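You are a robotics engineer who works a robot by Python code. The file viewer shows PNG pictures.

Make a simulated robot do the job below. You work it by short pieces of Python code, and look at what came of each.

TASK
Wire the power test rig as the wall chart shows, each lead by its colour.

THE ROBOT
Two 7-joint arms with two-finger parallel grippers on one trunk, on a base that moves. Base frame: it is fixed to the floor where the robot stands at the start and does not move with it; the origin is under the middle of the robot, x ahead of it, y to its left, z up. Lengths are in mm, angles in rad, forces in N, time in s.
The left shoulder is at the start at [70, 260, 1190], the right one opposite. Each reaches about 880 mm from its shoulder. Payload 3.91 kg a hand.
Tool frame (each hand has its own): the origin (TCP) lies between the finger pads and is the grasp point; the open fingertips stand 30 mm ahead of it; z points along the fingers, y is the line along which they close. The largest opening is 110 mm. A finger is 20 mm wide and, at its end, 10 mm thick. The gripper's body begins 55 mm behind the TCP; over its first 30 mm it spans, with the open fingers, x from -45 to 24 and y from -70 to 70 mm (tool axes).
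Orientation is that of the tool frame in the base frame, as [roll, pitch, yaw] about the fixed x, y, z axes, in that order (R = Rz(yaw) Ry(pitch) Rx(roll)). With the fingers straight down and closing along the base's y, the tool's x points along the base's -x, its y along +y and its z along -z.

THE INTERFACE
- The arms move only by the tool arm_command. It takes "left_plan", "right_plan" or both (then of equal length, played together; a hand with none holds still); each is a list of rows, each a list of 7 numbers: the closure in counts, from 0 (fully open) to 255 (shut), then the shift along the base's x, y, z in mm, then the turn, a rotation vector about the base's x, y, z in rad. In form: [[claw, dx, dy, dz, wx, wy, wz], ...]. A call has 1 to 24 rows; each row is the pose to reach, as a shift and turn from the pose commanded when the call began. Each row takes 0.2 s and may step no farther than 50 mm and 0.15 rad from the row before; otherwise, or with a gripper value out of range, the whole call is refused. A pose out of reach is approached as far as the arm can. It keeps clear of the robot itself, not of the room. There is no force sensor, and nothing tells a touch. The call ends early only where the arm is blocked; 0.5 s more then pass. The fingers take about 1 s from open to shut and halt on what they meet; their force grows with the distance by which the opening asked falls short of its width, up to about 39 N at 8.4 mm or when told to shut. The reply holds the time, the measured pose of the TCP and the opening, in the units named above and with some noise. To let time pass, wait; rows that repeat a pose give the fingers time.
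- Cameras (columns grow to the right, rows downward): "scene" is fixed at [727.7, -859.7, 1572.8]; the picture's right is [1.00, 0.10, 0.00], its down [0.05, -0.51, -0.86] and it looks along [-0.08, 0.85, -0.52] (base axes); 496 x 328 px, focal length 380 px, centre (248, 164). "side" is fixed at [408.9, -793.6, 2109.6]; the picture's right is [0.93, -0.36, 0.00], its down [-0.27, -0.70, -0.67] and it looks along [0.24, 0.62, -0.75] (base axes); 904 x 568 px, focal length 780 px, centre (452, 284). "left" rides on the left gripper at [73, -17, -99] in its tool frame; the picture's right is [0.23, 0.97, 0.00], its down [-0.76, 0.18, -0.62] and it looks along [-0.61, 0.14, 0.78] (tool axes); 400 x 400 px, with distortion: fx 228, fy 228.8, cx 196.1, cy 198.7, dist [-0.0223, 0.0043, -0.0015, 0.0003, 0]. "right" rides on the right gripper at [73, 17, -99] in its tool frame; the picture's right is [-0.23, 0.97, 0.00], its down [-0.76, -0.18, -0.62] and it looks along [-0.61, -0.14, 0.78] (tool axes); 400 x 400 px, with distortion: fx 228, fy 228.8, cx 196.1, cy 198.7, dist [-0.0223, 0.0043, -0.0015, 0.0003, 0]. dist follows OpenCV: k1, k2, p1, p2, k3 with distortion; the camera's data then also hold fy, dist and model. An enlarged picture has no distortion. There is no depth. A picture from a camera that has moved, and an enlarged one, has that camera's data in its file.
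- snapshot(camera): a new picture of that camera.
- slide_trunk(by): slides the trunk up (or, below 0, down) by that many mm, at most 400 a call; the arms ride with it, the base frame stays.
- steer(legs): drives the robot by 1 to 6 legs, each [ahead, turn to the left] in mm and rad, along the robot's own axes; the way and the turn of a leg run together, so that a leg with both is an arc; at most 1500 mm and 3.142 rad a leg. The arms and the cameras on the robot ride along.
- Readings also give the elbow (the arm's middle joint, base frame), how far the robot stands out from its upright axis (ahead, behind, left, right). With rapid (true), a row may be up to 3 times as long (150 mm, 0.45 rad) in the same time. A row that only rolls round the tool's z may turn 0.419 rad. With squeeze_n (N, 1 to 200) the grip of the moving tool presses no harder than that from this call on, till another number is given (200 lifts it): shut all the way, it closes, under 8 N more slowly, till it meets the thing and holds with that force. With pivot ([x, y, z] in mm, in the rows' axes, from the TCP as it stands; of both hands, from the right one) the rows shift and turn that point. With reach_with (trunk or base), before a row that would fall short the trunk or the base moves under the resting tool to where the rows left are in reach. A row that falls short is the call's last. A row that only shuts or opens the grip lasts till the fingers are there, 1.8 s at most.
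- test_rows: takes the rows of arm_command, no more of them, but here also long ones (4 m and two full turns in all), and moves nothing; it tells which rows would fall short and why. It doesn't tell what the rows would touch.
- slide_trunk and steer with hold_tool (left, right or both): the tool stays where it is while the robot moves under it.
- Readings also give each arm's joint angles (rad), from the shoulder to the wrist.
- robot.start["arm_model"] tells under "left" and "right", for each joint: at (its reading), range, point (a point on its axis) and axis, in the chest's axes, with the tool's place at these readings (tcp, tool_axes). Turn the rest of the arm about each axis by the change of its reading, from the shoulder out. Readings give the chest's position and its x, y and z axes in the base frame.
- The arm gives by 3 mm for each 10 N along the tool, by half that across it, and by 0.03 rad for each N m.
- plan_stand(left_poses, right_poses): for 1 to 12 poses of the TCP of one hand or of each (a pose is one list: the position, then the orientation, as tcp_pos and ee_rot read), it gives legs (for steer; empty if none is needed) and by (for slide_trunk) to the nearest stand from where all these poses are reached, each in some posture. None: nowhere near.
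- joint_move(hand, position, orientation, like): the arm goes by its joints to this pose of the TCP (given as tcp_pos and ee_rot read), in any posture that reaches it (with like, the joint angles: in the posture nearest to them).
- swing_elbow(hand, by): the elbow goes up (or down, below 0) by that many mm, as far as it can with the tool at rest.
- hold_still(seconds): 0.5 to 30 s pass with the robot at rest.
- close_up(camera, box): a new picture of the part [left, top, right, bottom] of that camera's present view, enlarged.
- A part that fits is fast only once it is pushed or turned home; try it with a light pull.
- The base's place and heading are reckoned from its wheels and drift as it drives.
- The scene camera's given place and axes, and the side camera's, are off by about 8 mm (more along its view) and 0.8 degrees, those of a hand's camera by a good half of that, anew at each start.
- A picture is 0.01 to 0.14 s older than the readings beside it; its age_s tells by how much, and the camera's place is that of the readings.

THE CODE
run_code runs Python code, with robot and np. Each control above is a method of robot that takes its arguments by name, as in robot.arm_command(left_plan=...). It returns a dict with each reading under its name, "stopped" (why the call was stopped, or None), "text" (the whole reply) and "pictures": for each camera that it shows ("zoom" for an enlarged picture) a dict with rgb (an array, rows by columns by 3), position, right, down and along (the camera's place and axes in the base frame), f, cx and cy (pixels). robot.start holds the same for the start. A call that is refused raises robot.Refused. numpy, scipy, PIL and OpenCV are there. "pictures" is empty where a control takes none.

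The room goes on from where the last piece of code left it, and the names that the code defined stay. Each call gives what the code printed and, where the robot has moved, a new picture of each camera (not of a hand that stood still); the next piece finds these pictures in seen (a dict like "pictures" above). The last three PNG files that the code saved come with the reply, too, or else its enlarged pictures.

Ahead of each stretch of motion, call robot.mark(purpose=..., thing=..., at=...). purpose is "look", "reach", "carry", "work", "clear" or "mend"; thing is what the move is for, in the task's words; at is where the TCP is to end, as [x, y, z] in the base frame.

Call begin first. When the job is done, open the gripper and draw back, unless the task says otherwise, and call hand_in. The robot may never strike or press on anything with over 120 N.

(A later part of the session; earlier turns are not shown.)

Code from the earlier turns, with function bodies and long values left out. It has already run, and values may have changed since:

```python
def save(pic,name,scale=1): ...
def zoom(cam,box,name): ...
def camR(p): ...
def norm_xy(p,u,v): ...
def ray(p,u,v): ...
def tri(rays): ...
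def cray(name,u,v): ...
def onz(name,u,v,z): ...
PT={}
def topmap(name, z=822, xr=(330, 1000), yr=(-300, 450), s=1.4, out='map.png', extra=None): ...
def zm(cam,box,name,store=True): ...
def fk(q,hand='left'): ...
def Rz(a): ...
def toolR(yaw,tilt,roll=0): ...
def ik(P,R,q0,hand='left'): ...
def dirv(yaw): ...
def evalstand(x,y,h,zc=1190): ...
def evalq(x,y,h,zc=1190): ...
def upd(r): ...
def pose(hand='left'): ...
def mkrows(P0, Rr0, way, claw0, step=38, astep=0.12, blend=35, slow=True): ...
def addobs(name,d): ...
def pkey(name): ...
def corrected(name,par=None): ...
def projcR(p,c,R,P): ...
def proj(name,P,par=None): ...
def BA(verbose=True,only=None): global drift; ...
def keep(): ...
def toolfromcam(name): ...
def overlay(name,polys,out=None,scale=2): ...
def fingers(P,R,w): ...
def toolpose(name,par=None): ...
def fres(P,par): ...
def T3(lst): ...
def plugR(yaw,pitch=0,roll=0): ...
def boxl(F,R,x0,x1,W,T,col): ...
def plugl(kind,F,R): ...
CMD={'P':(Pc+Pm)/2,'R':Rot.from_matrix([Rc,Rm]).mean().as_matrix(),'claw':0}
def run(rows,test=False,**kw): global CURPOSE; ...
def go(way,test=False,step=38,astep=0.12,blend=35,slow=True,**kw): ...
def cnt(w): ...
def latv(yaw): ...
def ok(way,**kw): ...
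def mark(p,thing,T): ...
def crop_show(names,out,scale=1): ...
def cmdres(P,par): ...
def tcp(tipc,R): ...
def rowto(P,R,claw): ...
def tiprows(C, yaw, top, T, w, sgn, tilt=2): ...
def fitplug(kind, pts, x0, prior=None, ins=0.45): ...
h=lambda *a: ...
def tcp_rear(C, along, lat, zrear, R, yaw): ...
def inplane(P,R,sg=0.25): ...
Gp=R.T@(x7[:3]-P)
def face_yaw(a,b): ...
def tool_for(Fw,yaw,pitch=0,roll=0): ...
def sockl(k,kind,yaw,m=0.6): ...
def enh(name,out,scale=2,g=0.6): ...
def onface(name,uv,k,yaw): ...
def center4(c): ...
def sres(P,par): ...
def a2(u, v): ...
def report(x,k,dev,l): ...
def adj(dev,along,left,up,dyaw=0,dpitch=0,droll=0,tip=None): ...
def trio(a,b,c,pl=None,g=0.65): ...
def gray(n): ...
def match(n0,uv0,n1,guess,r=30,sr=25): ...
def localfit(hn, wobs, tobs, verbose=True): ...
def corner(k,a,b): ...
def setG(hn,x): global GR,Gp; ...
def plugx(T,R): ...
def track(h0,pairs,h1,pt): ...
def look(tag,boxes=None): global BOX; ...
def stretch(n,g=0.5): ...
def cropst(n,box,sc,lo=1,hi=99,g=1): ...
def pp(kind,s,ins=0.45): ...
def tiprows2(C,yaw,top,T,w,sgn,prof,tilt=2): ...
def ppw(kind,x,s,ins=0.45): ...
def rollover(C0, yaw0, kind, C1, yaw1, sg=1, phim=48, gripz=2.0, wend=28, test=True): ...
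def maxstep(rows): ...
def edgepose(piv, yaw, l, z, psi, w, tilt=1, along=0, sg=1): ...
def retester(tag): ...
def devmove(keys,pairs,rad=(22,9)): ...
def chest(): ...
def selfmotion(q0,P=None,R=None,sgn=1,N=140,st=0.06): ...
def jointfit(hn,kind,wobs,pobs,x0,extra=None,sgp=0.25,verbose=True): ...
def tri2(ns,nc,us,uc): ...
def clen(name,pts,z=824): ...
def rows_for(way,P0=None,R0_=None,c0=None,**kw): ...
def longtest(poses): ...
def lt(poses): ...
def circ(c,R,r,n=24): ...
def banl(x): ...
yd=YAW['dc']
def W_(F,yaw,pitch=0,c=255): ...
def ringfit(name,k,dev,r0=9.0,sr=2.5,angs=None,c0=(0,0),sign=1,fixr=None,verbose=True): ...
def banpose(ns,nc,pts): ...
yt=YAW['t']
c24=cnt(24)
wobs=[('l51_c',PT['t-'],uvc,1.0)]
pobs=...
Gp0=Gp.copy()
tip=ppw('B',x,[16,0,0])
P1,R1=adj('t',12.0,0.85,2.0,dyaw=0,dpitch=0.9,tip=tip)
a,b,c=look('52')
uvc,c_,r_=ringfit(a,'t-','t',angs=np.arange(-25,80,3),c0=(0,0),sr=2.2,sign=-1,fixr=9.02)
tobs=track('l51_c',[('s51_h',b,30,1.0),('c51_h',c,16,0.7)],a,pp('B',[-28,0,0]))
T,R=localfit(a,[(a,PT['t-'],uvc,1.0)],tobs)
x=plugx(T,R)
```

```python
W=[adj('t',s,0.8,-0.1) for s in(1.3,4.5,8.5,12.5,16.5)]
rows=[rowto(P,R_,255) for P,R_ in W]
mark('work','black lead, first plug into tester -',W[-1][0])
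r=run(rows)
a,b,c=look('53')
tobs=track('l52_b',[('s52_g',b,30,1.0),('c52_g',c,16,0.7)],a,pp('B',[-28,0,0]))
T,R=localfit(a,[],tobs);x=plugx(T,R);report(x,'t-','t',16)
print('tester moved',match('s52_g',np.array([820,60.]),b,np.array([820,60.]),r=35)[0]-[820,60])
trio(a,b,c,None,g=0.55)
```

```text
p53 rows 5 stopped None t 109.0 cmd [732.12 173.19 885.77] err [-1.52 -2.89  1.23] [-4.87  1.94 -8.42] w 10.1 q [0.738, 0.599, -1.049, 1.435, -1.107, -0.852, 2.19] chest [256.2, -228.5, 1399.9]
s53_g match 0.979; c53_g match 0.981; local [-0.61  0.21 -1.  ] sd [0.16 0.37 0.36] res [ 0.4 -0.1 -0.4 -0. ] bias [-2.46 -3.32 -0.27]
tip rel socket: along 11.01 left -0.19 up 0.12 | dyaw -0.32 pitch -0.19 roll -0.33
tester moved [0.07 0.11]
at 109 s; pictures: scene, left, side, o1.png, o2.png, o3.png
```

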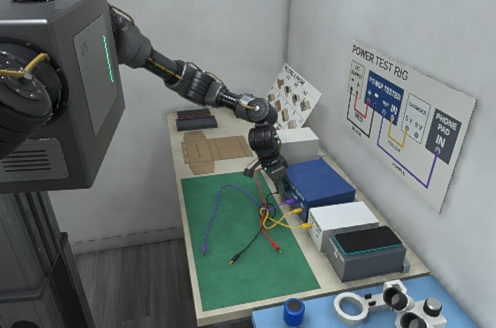

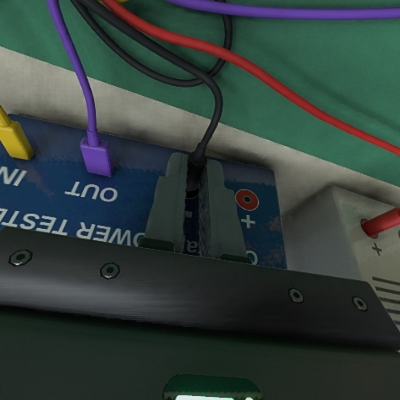

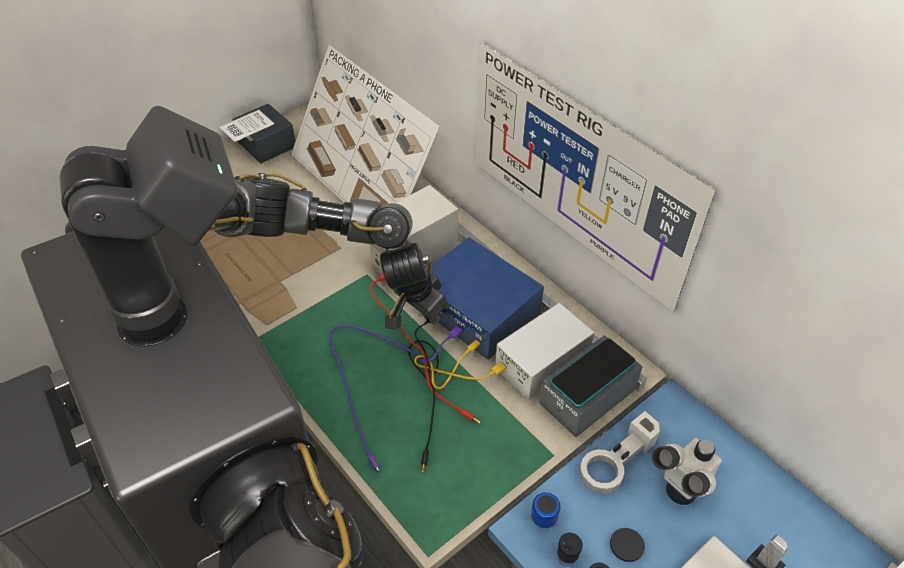

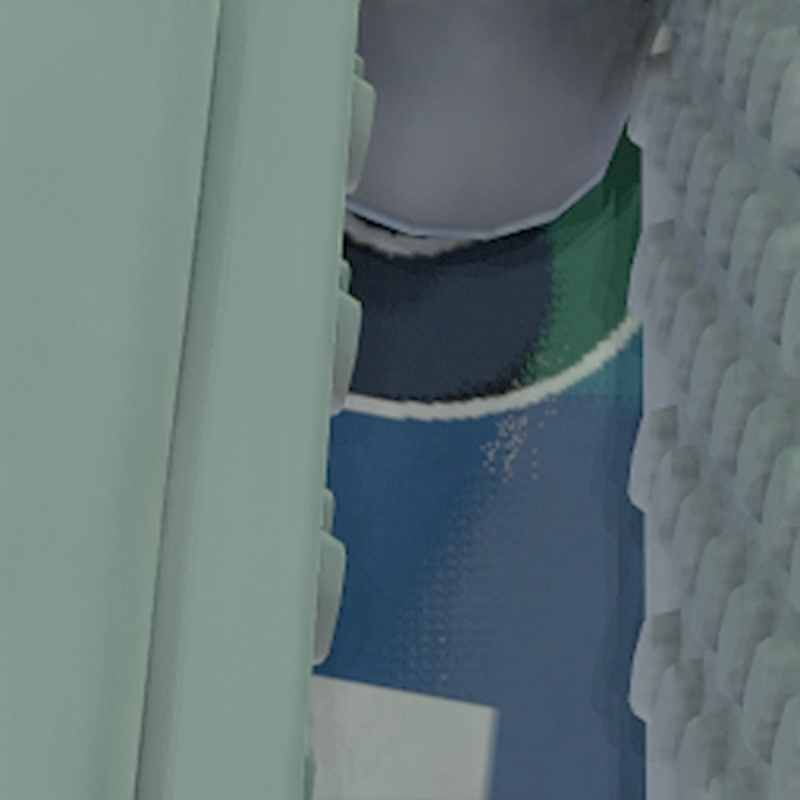

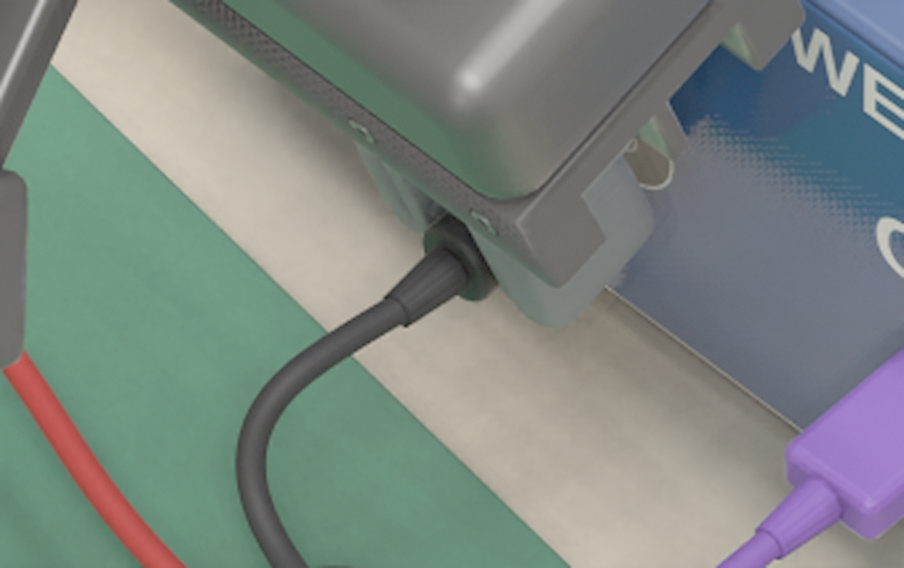

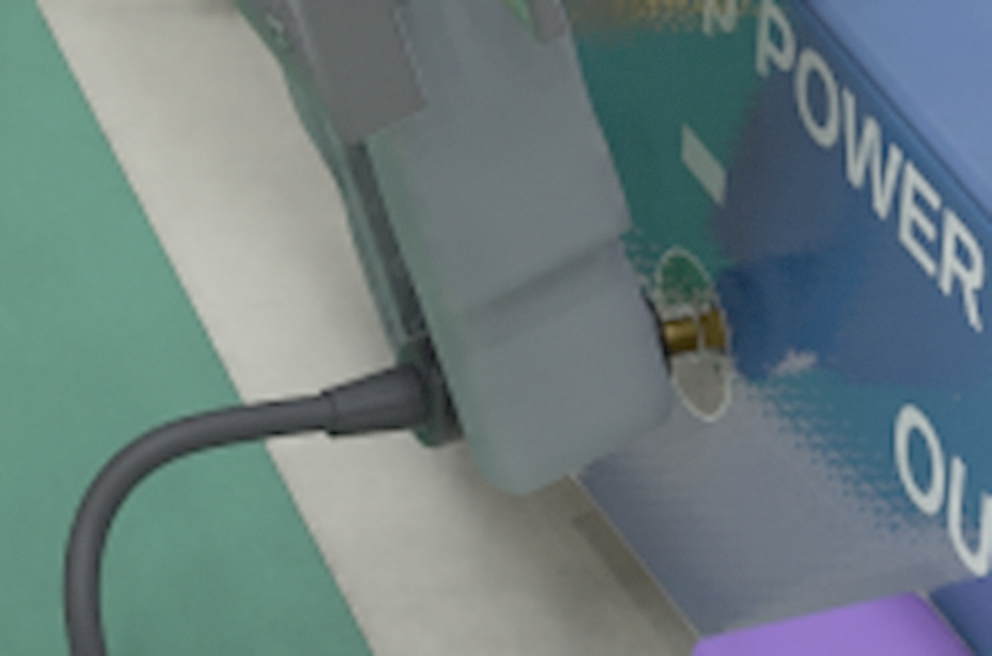

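```python
W=[adj('t',s,0.1,-0.1) for s in(4,7.5,9.0)]
rows=[rowto(P,R_,255) for P,R_ in W]
mark('work','black lead, first plug into tester -',W[-1][0])
r=run(rows)
a,b,c=look('54')
tobs=track('l53_b',[('s53_g',b,30,1.0),('c53_g',c,16,0.7)],a,pp('B',[-28,0,0]))
T,R=localfit(a,[],tobs);x=plugx(T,R);report(x,'t-','t',16)
print('tester moved',match('s52_g',np.array([850,470.]),b,np.array([850,470.]),r=35,sr=15)[0]-[850,470])
trio(a,b,c,None,g=0.55)
```

```text
p54 rows 3 stopped None t 110.0 cmd [740.14 177.28 885.67] err [-5.04 -5.58  0.93] [-10.98   7.85  -9.34] w 10.1 q [0.75, 0.59, -1.045, 1.4, -1.105, -0.834, 2.169] chest [256.3, -229.5, 1400.2]
s54_g match 0.971; c54_g match 0.955; local [ 0.85 -1.23  0.19] sd [0.16 0.37 0.36] res [-0.2 -0.2  0.   0.2] bias [-5.77 -5.09 -0.02]
tip rel socket: along 16.14 left -0.16 up 0.09 | dyaw -0.24 pitch -0.45 roll -0.35
tester moved [-0.15  0.43]
at 110 s; pictures: scene, left, side, o1.png, o2.png, o3.png
```

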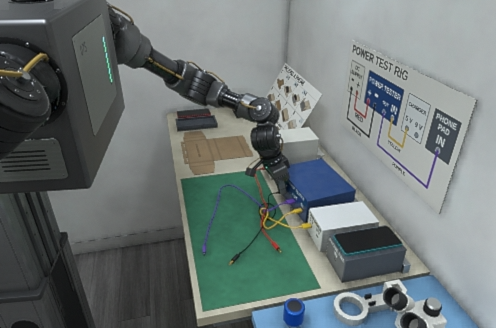

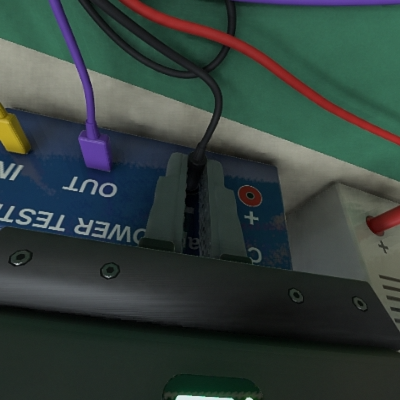

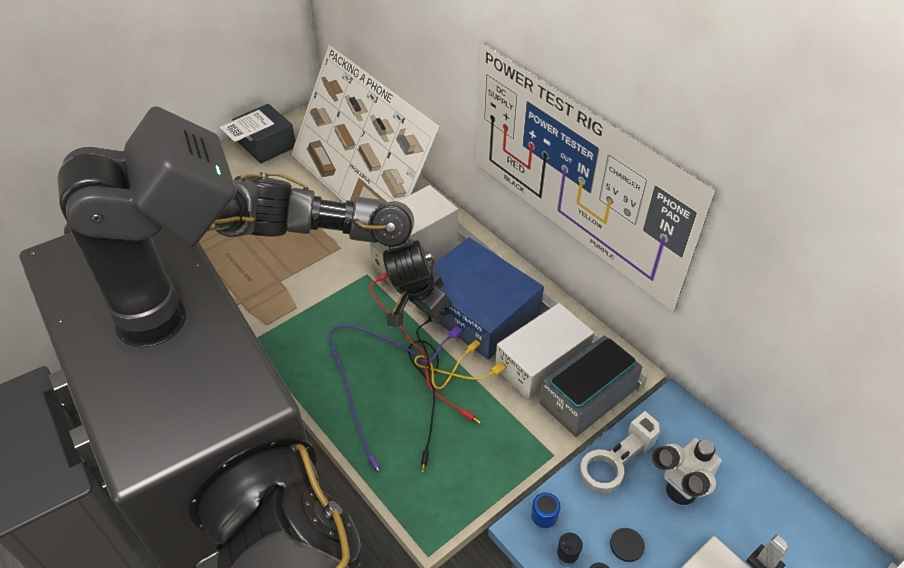

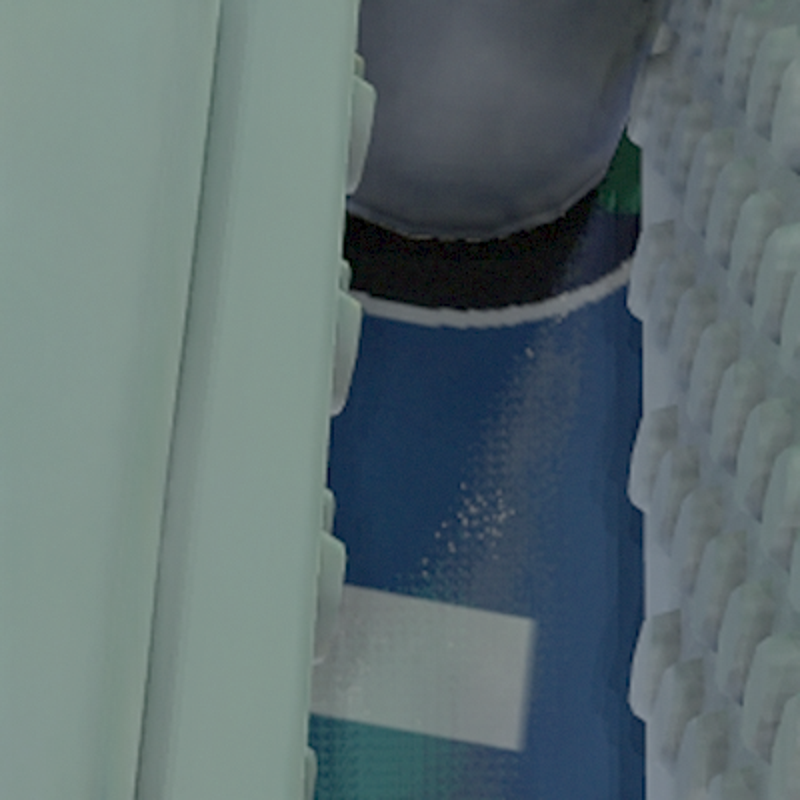

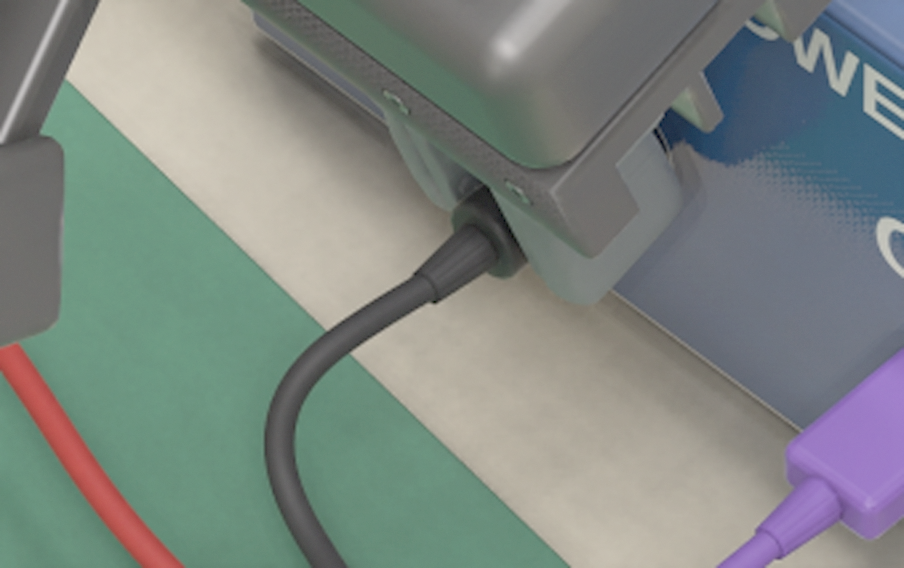

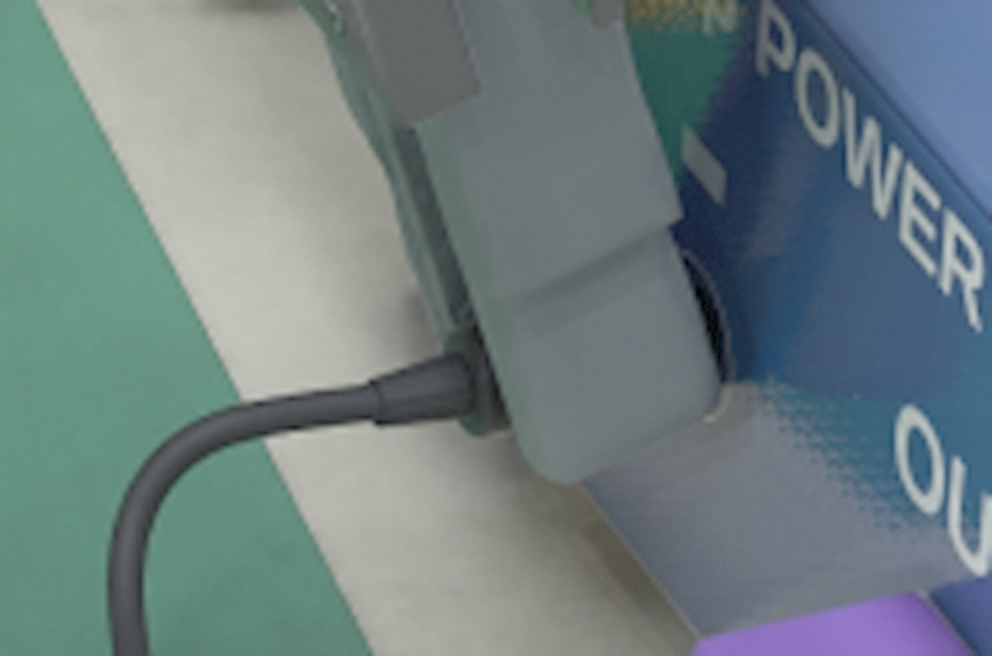

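```python
W=[adj('t',-4.6,0,0),adj('t',-9.3,0,0)]
rows=[rowto(P,R_,255) for P,R_ in W]
mark('work','black lead, light pull on the first plug',W[-1][0])
r=run(rows)
a,b,c=look('55')
tobs=track('l54_b',[('s54_g',b,30,1.0),('c54_g',c,16,0.7)],a,pp('B',[-28,0,0]))
T,R=localfit(a,[],tobs);x=plugx(T,R);report(x,'t-','t',16)
zm('side',[375,315,515,403],'s55_k',False);zm('side',[395,440,459,480],'s55_b',False);zm('scene',[218,246,252,272],'c55_b',False);zm('scene',[236,190,306,236],'c55_k',False)
enh('s55_k','o1',1,0.6);enh('s55_b','o2',1,0.6);enh('c55_b','o3',2,0.6)
```

```text
p55 rows 2 stopped None t 110.8 cmd [731.81 173.14 885.67] err [ 3.09 -1.74  0.73] [-4.34 -3.39 -4.06] w 10.1 q [0.738, 0.599, -1.044, 1.431, -1.1, -0.857, 2.183] chest [259.2, -226.0, 1401.2]
s55_g match 0.989; c55_g match 0.990; local [ 0.2  -0.39 -0.38] sd [0.16 0.37 0.36] res [-0.1  0.   0.1 -0.1] bias [ 2.22 -1.2   0.05]
tip rel socket: along 16.07 left -0.16 up 0.66 | dyaw -0.11 pitch 0.28 roll -0.41
at 111 s; pictures: scene, side, o1.png, o2.png, o3.png
```

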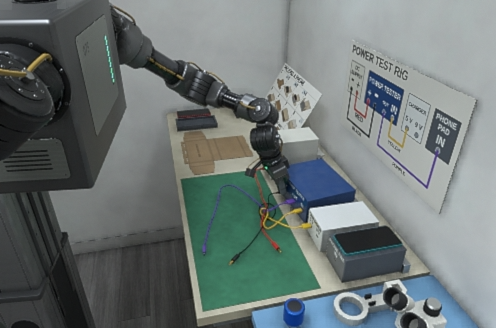

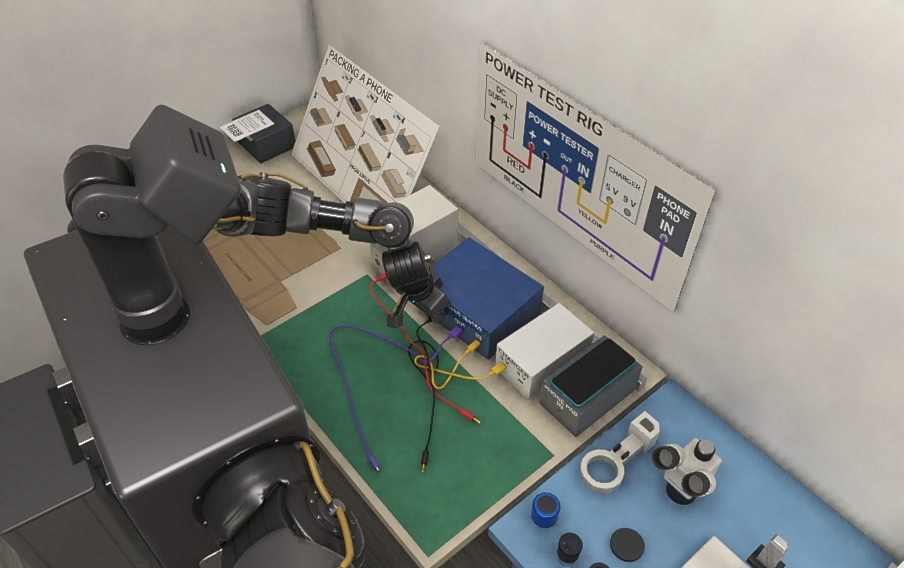

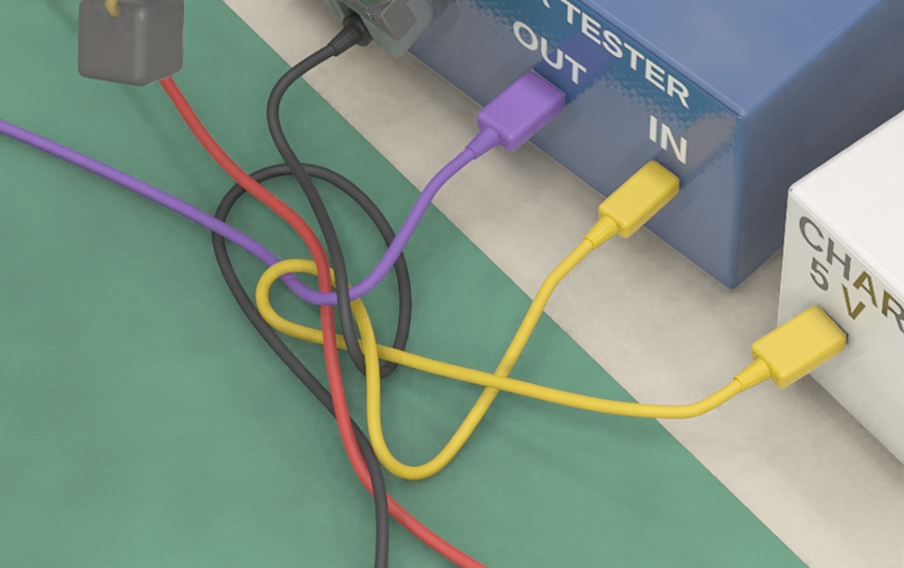

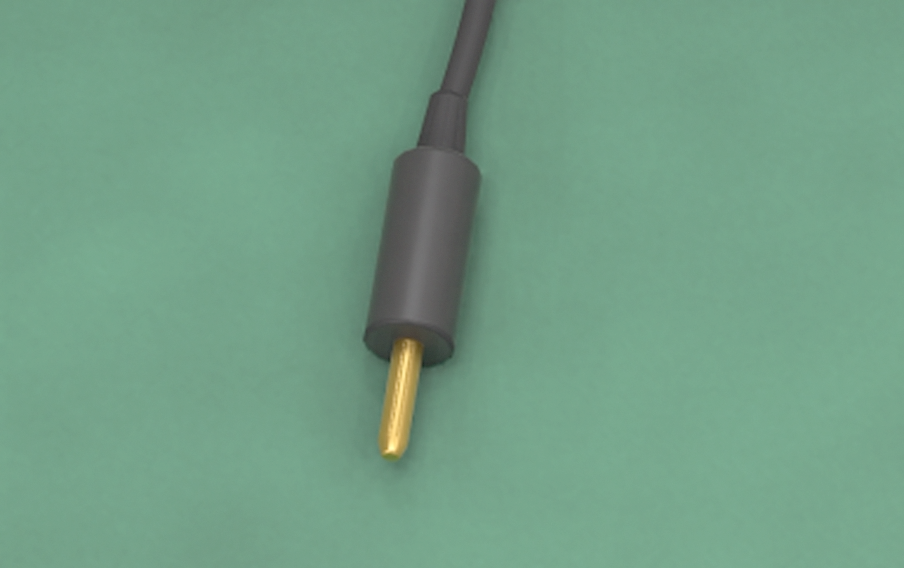

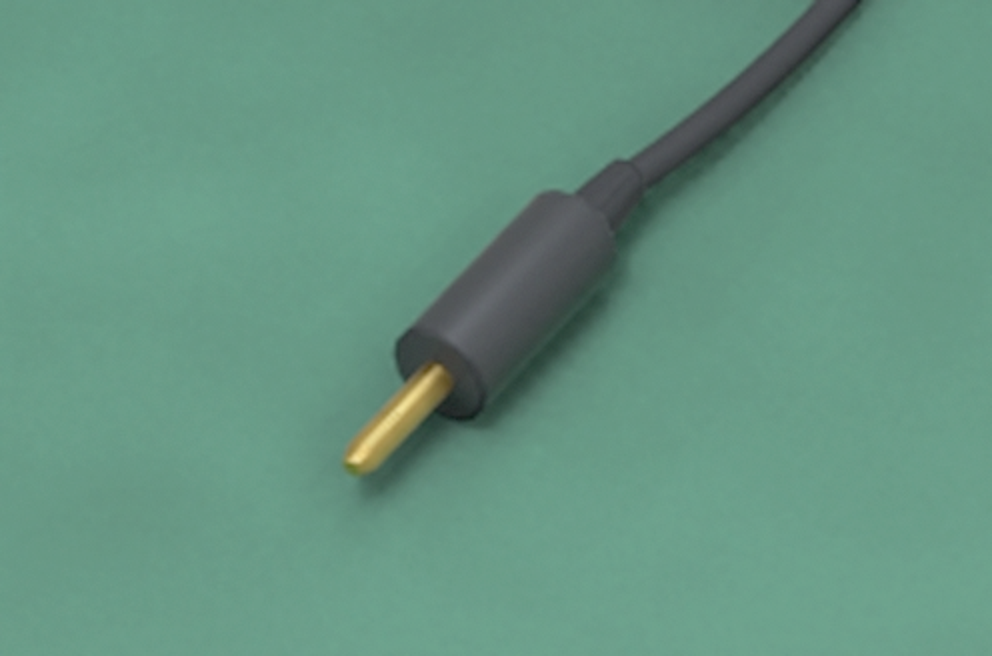

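```python
Fb1,yb1=banpose('s55_b','c55_b',[((392,457),(353,467)),((408,343),(441,373)),((448,98),(631,174))])
Pn,Rn=adj('t',2.7,0,0)
TI=27;Rg=toolR(yb1,TI);Pg=tcp_rear(Fb1,-12.2,0,Fb1[2]-6+1.3,Rg,yb1)-np.array([2.3,-0.8,0])
Rd=toolR(yd,TI);Pd=tcp(PT['dc-']-(12+30)*dirv(yd),Rd)
way=[(Pn+[0,0,38]-18*dirv(yt),toolR(22,19),c24),(np.array([680,70,935.]),toolR(-35,22),c24),(np.array([640,-50,920.]),toolR(-98,TI),c24),(Pg+[0,0,42],Rg,c24),(Pg,Rg,c24)]
print(lt(way+[(Pg+[0,0,55],Rg,255),(np.array([645,20,970.]),toolR(-60,TI+10),255),(np.array([625,170,960.]),toolR(-10,TI+10),255),(np.array([600,300,915.]),toolR(15,TI+3),255),(Pd,Rd,255),(Pd+36*dirv(yd),Rd,255)]))
kw=dict(blend=25,step=44,astep=0.135)
rows=rows_for(way,P0=Pn,R0_=Rn,c0=c24,**kw);print(len(rows),maxstep(rows))
```

```text
[ 610.84 -135.47  827.69] [0.08 0.08]
   [ 618.11 -120.59  827.25] [0.02 0.02]
   [634.64 -88.5  826.99] [0.04 0.04]
F [ 618.18 -120.8   827.4 ] yaw -116.9 pitch 0.8
every row is in reach
21 (np.float64(30.277881321824392), np.float64(0.13783247823088438), np.float64(0.13789078264254243))
at 111 s; pictures: scene, side
```

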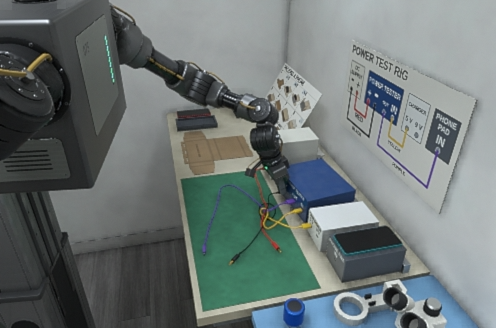

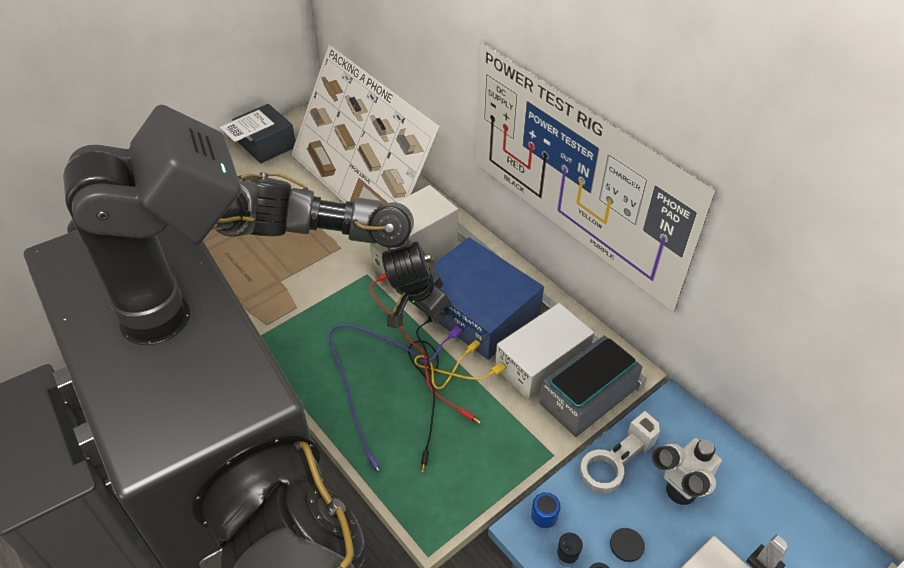

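```python
Pg=Pg+[0,0,0.5];way[-1]=(Pg,Rg,c24)
mark('clear','black lead, first plug',Pn)
r=run([rowto(Pn,Rn,255),rowto(Pn,Rn,c24)])
if ok(way,**kw):
    mark('reach','black lead, second plug',Pg)
    r=go(way,**kw)
    zm('left',[150,140,250,240],'l57_a',False);zm('side',[395,436,459,476],'s57_p',False);zm('scene',[218,244,254,272],'c57_p',False)
    trio('l57_a','s57_p','c57_p',g=0.55)
```

```text
p56 rows 2 stopped None t 111.6 cmd [734.23 174.34 885.67] err [ 0.87 -0.14 -1.27] [-4.51  5.46 -2.79] w 24.1 q [0.744, 0.592, -1.044, 1.41, -1.101, -0.848, 2.175] chest [258.3, -227.3, 1401.3]
p57 rows 21 stopped None t 116.3 cmd [627.55 -96.57 853.97] err [-0.65 -1.13 -0.87] [-1.81  0.33 -0.42] w 24.0 q [0.857, 0.274, -1.464, 1.337, -1.159, -0.169, 0.194] chest [257.8, -227.4, 1401.1]
at 116 s; pictures: scene, left, side, o1.png, o2.png, o3.png
```

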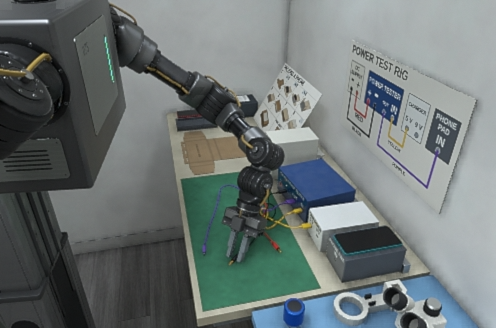

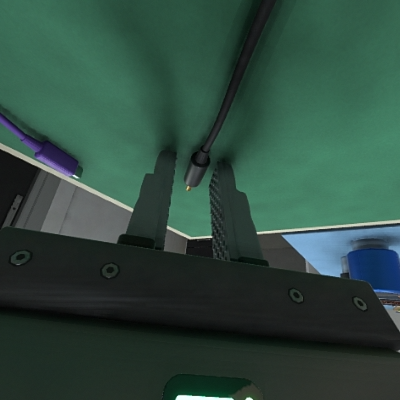

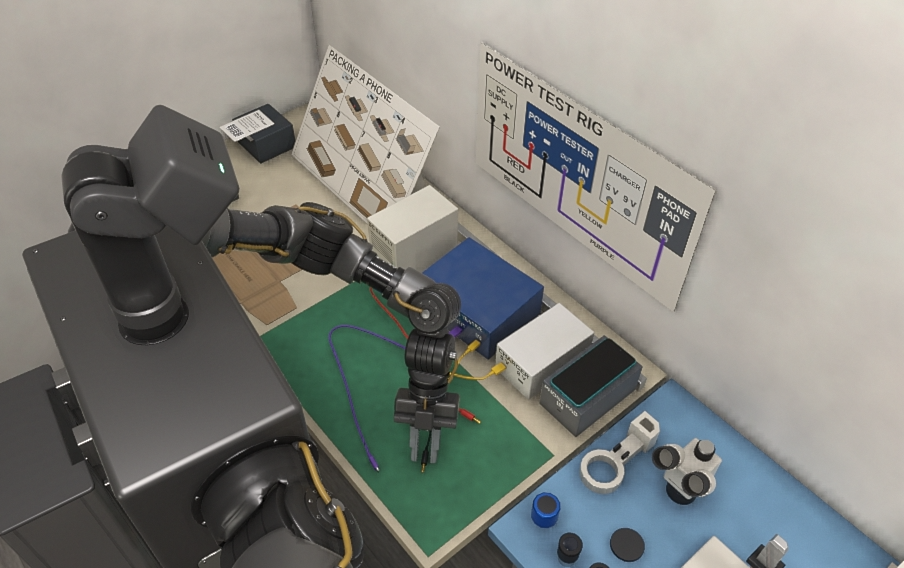

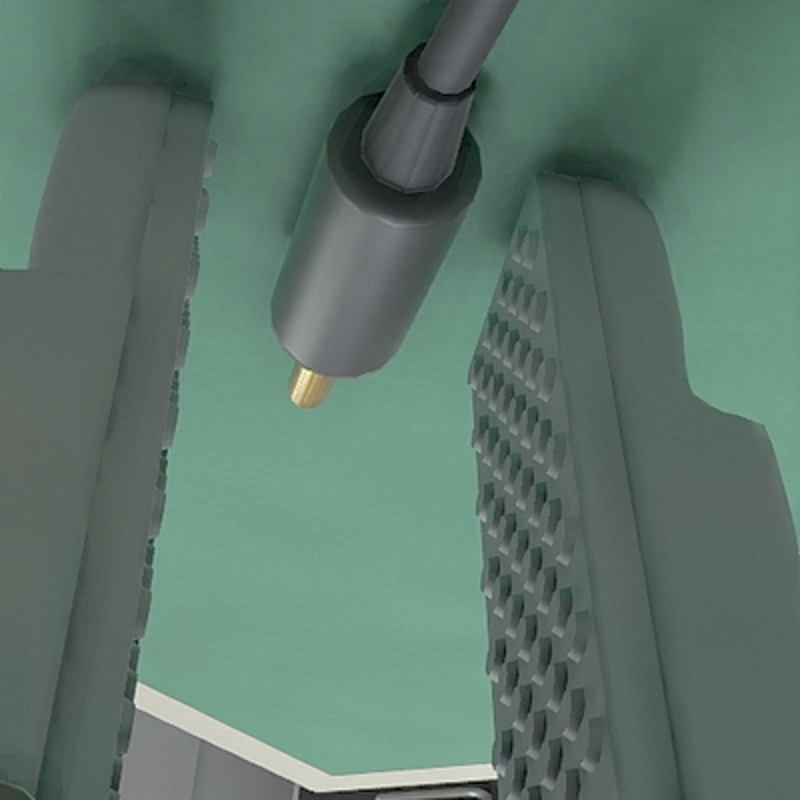

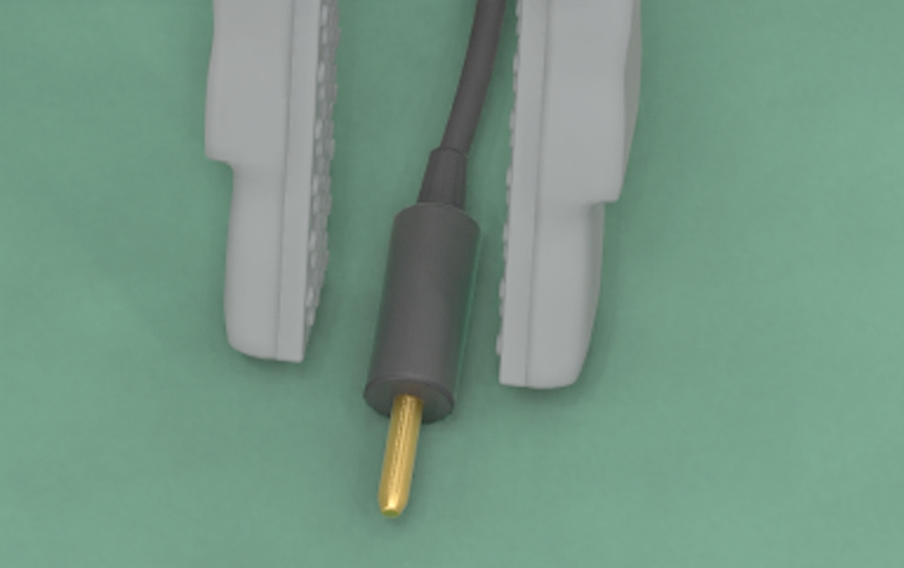

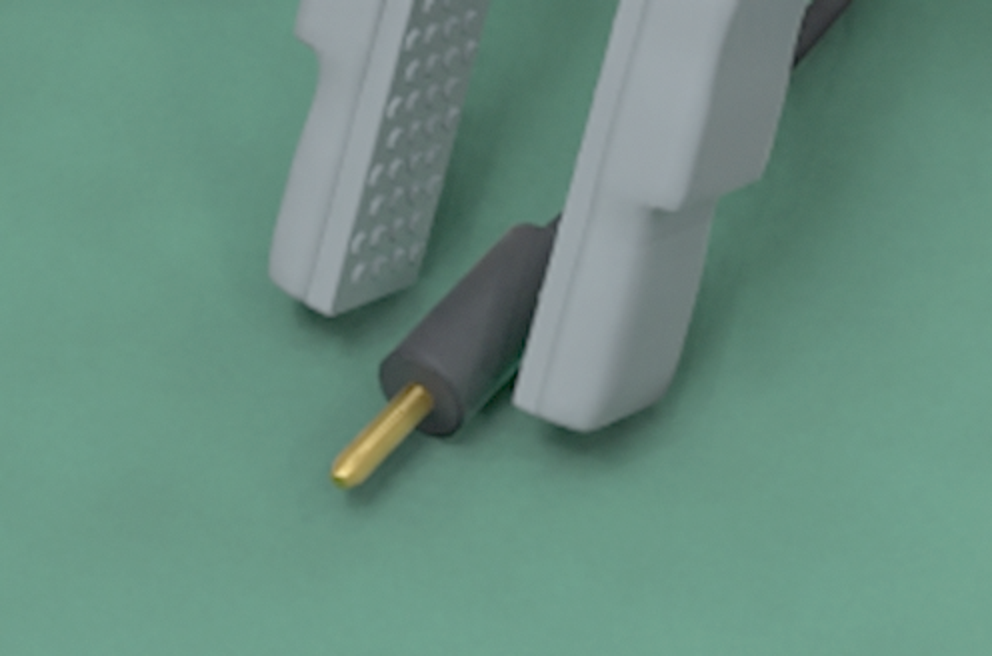

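```python
zm('left',[0,90,110,200],'l57_pc',False)
ds=[]
for nm,us,uc in[('Lfront',(500,382),(513,402)),('Rfront',(302,361),(331,316))]:
    P,e=tri2('s57_p','c57_p',us,uc);d=P-Fb1;ds.append([d@dirv(yb1),d@latv(yb1),d[2]]);print(nm,P,e.round(2),np.round(ds[-1],1))
m=np.mean(ds,0);print(m)
dz=np.clip((-6+0.4+20*np.sin(np.radians(27)))-m[2],-1.2,1.2)
P1=CMD['P']-m[1]*latv(yb1)+np.clip(-3.5-m[0],-2,2)*dirv(yb1)+[0,0,dz];print(P1-CMD['P'])
mark('reach','black lead, second plug',P1)
r=run([rowto(P1,CMD['R'],cnt(19)),rowto(P1,CMD['R'],255)])
zm('left',[160,135,240,215],'l58_a',False);zm('side',[395,436,459,476],'s58_p',False);zm('scene',[218,244,254,272],'c58_p',False)
trio('l58_a','s58_p','c58_p',g=0.55)
```

```text
Lfront [ 629.35 -124.26  830.86] [0.13 0.13] [-2.  11.5  3.5]
Rfront [ 606.51 -112.37  830.24] [0.15 0.15] [ -2.2 -14.2   2.8]
[-2.1  -1.35  3.15]
[1.83 0.64 0.33]
p58 rows 2 stopped None t 116.9 cmd [629.39 -95.93 854.3 ] err [ 0.01 -1.37 -2.4 ] [-1.81  0.33 -0.42] w 10.4 q [0.86, 0.274, -1.464, 1.33, -1.161, -0.166, 0.19] chest [258.4, -227.7, 1401.0]
at 117 s; pictures: scene, left, side, o1.png, o2.png, o3.png
```

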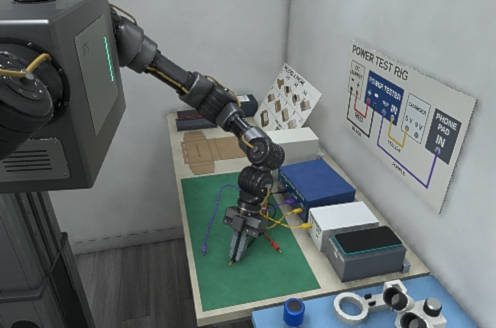

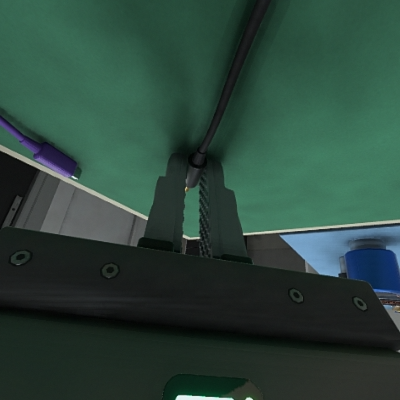

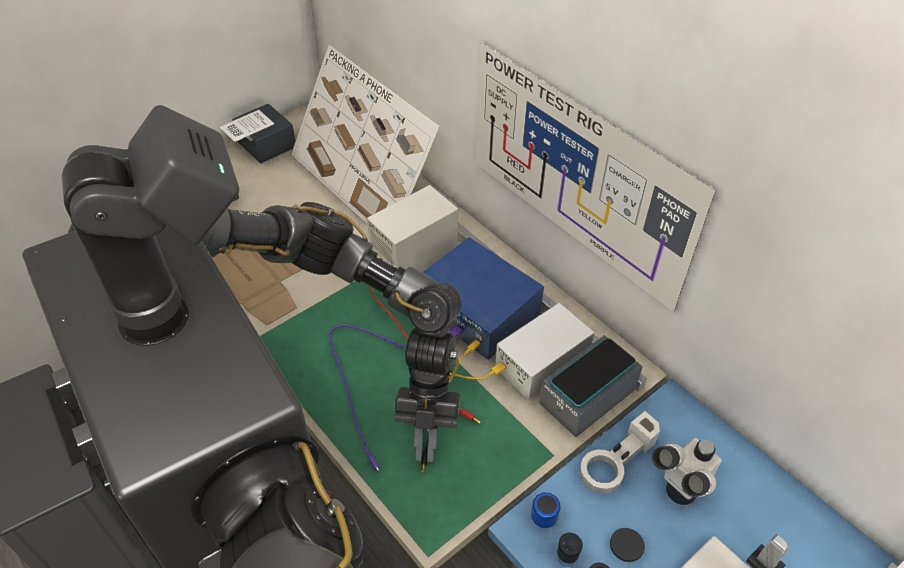

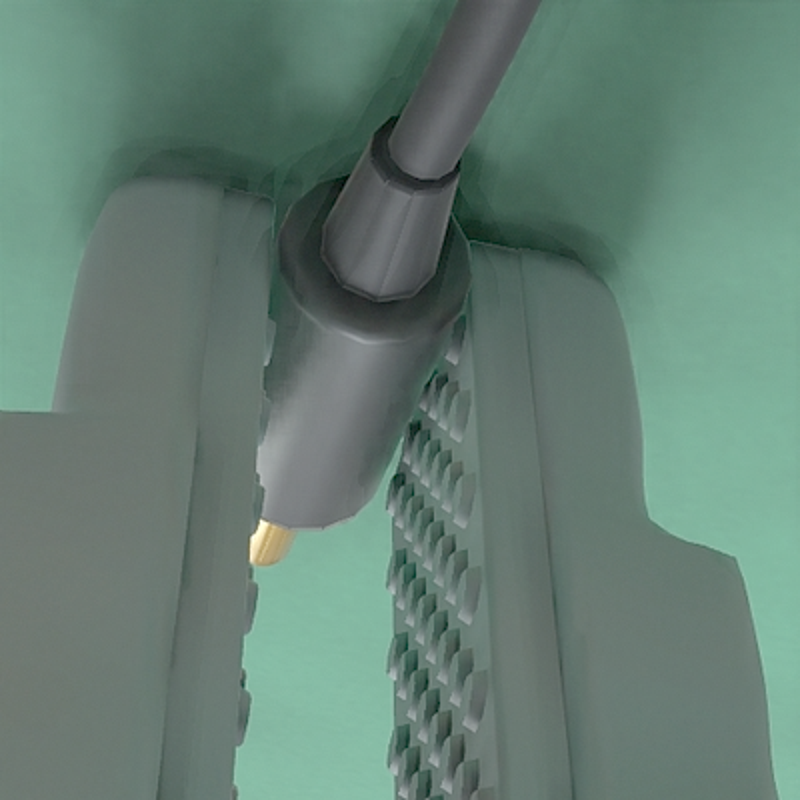

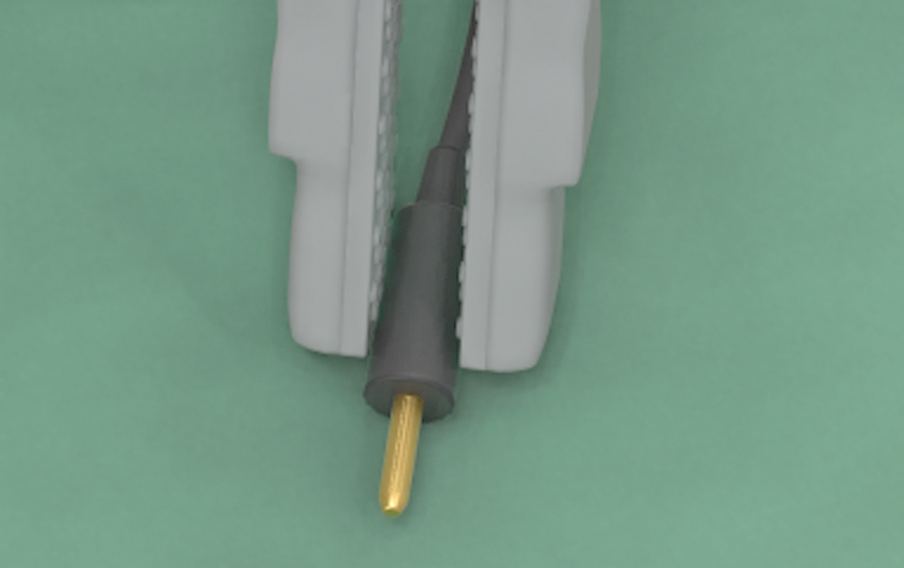

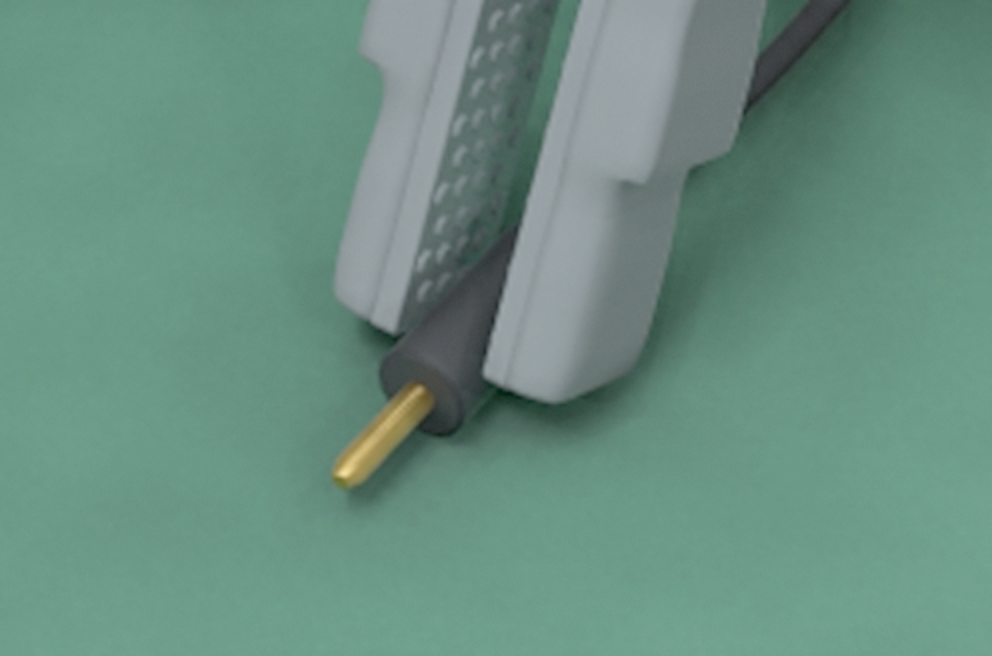

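```python
pobs=[('s58_p',[16,0,0],np.array([392,513]),1.5),('s58_p',[0,0,0],np.array([408,399]),2),('s58_p',[-36,0,0],np.array([448,154]),3),('c58_p',[16,0,0],h(341,481),1),('c58_p',[0,0,0],h(424,393),1),('l58_a',[-26,0,0],h(374,258),2),('l58_a',[-36,0,0],h(416,156),3),('l58_a',[13.5,0,0],h(270,544),3)]
x,T,R=jointfit('l58_a','B',[],pobs,np.r_[Fb1,yb1,0,0],extra=lambda x,T,R:[x[5]/0.1])
setG('l58_a',x);print(Gp)
Fpre=PT['dc-']-30*dirv(yd)
way=[W_([628,-108,870],-110,2),W_([700,-20,912],-55,6),W_([718,85,918],-8,6),W_([665,205,912],12,4)]
kw=dict(blend=35,step=40,astep=0.13)
rows=rows_for(way,**kw);print(len(rows),maxstep(rows))
print(lt(way+[W_([632,320,900],yd,2),W_(Fpre-8*dirv(yd)+[0,0,6],yd,0),W_(Fpre,yd,0),W_(Fpre+37*dirv(yd),yd,0)]))
if len(rows)<=24 and ok(way,**kw):
    mark('carry','black lead, second plug to DC supply -',tool_for(Fpre,yd)[0])
    r=go(way,**kw)
    zm('side',[340,280,540,440],'s59_k',False);zm('scene',[215,165,315,265],'c59_k',False)
    enh('s59_k','o1',1,0.6);enh('c59_k','o2',2,0.6)
```

```text
local [ 0.98 -0.17 -0.47] bias [ 0.59 -1.49 -1.47] x [ 618.19 -120.79  827.43 -116.8    -0.48    0.  ] sd [0.11 0.31 0.43 0.32 0.55 0.1 ] res [-0.1 -0.3  0.5  0.5 -0.4 -0.4  0.6 -0.3 -0.9  0.3  0.6 -0.3 -0.3  0.4 -0.5 -0.1  0.1  0.   0. ]
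[-11.78   0.02  34.52]
19 (np.float64(39.60002186358151), np.float64(0.13124875974997388), np.float64(0.13135879519137858))
every row is in reach
p59 rows 19 stopped None t 121.2 cmd [637.54 199.54 934.77] err [-0.04 -3.44 -2.57] [ 2.75  1.55 -1.58] w 10.4 q [0.412, 0.942, -0.932, 1.974, -0.696, -0.96, 1.773] chest [257.5, -227.2, 1400.5]
at 121 s; pictures: scene, left, side, o1.png, o2.png
```

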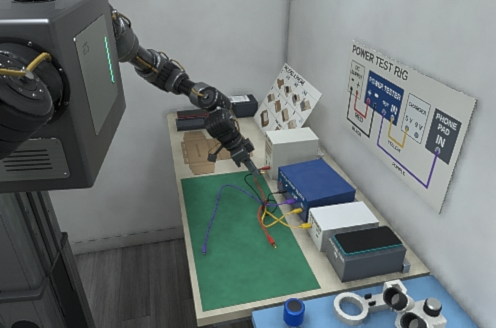

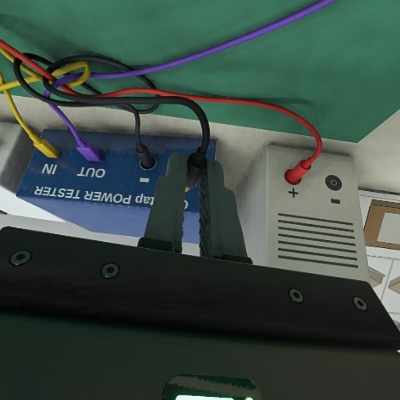

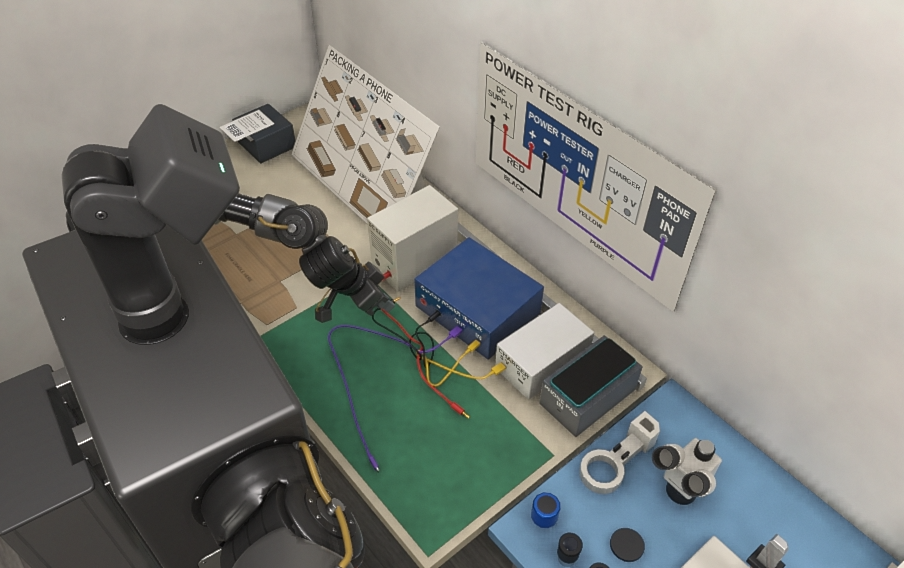

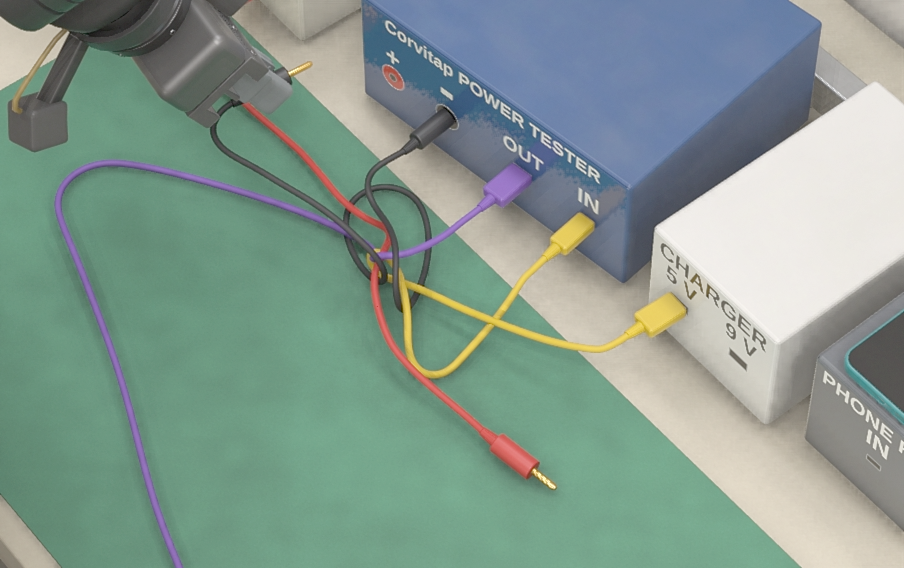

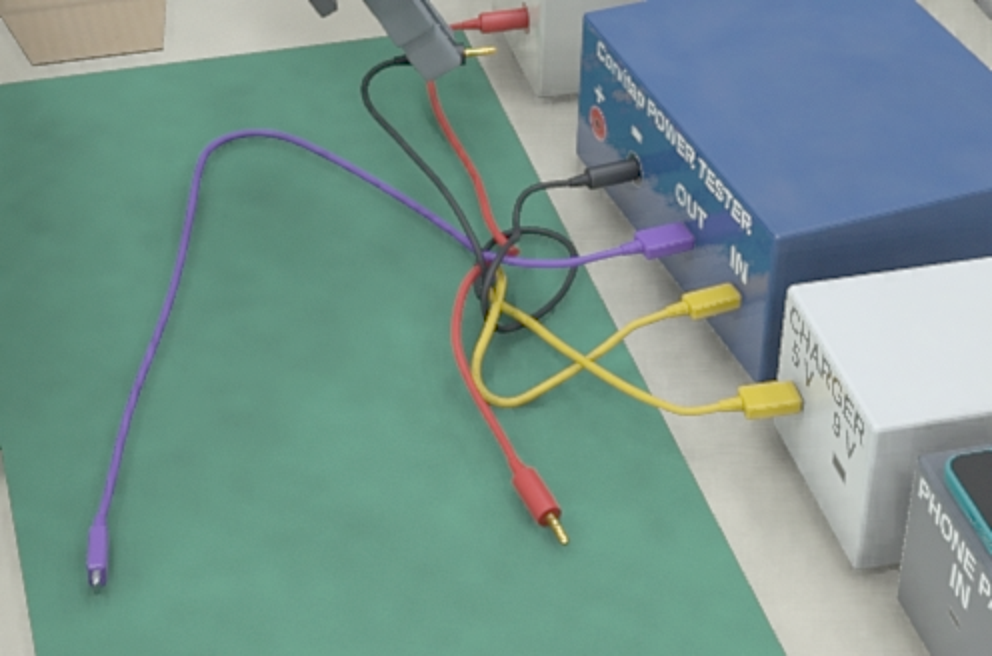

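```python
zm('side',[395,322,459,372],'s59_x',False);zm('scene',[252,192,282,222],'c59_x',False);zm('left',[0,30,170,200],'l59_x',False)
enh('s59_x','o1',1,0.55);enh('c59_x','o2',2,0.55);enh('l59_x','o3',2,0.55)
```

```text
at 121 s; pictures: o1.png, o2.png, o3.png
```

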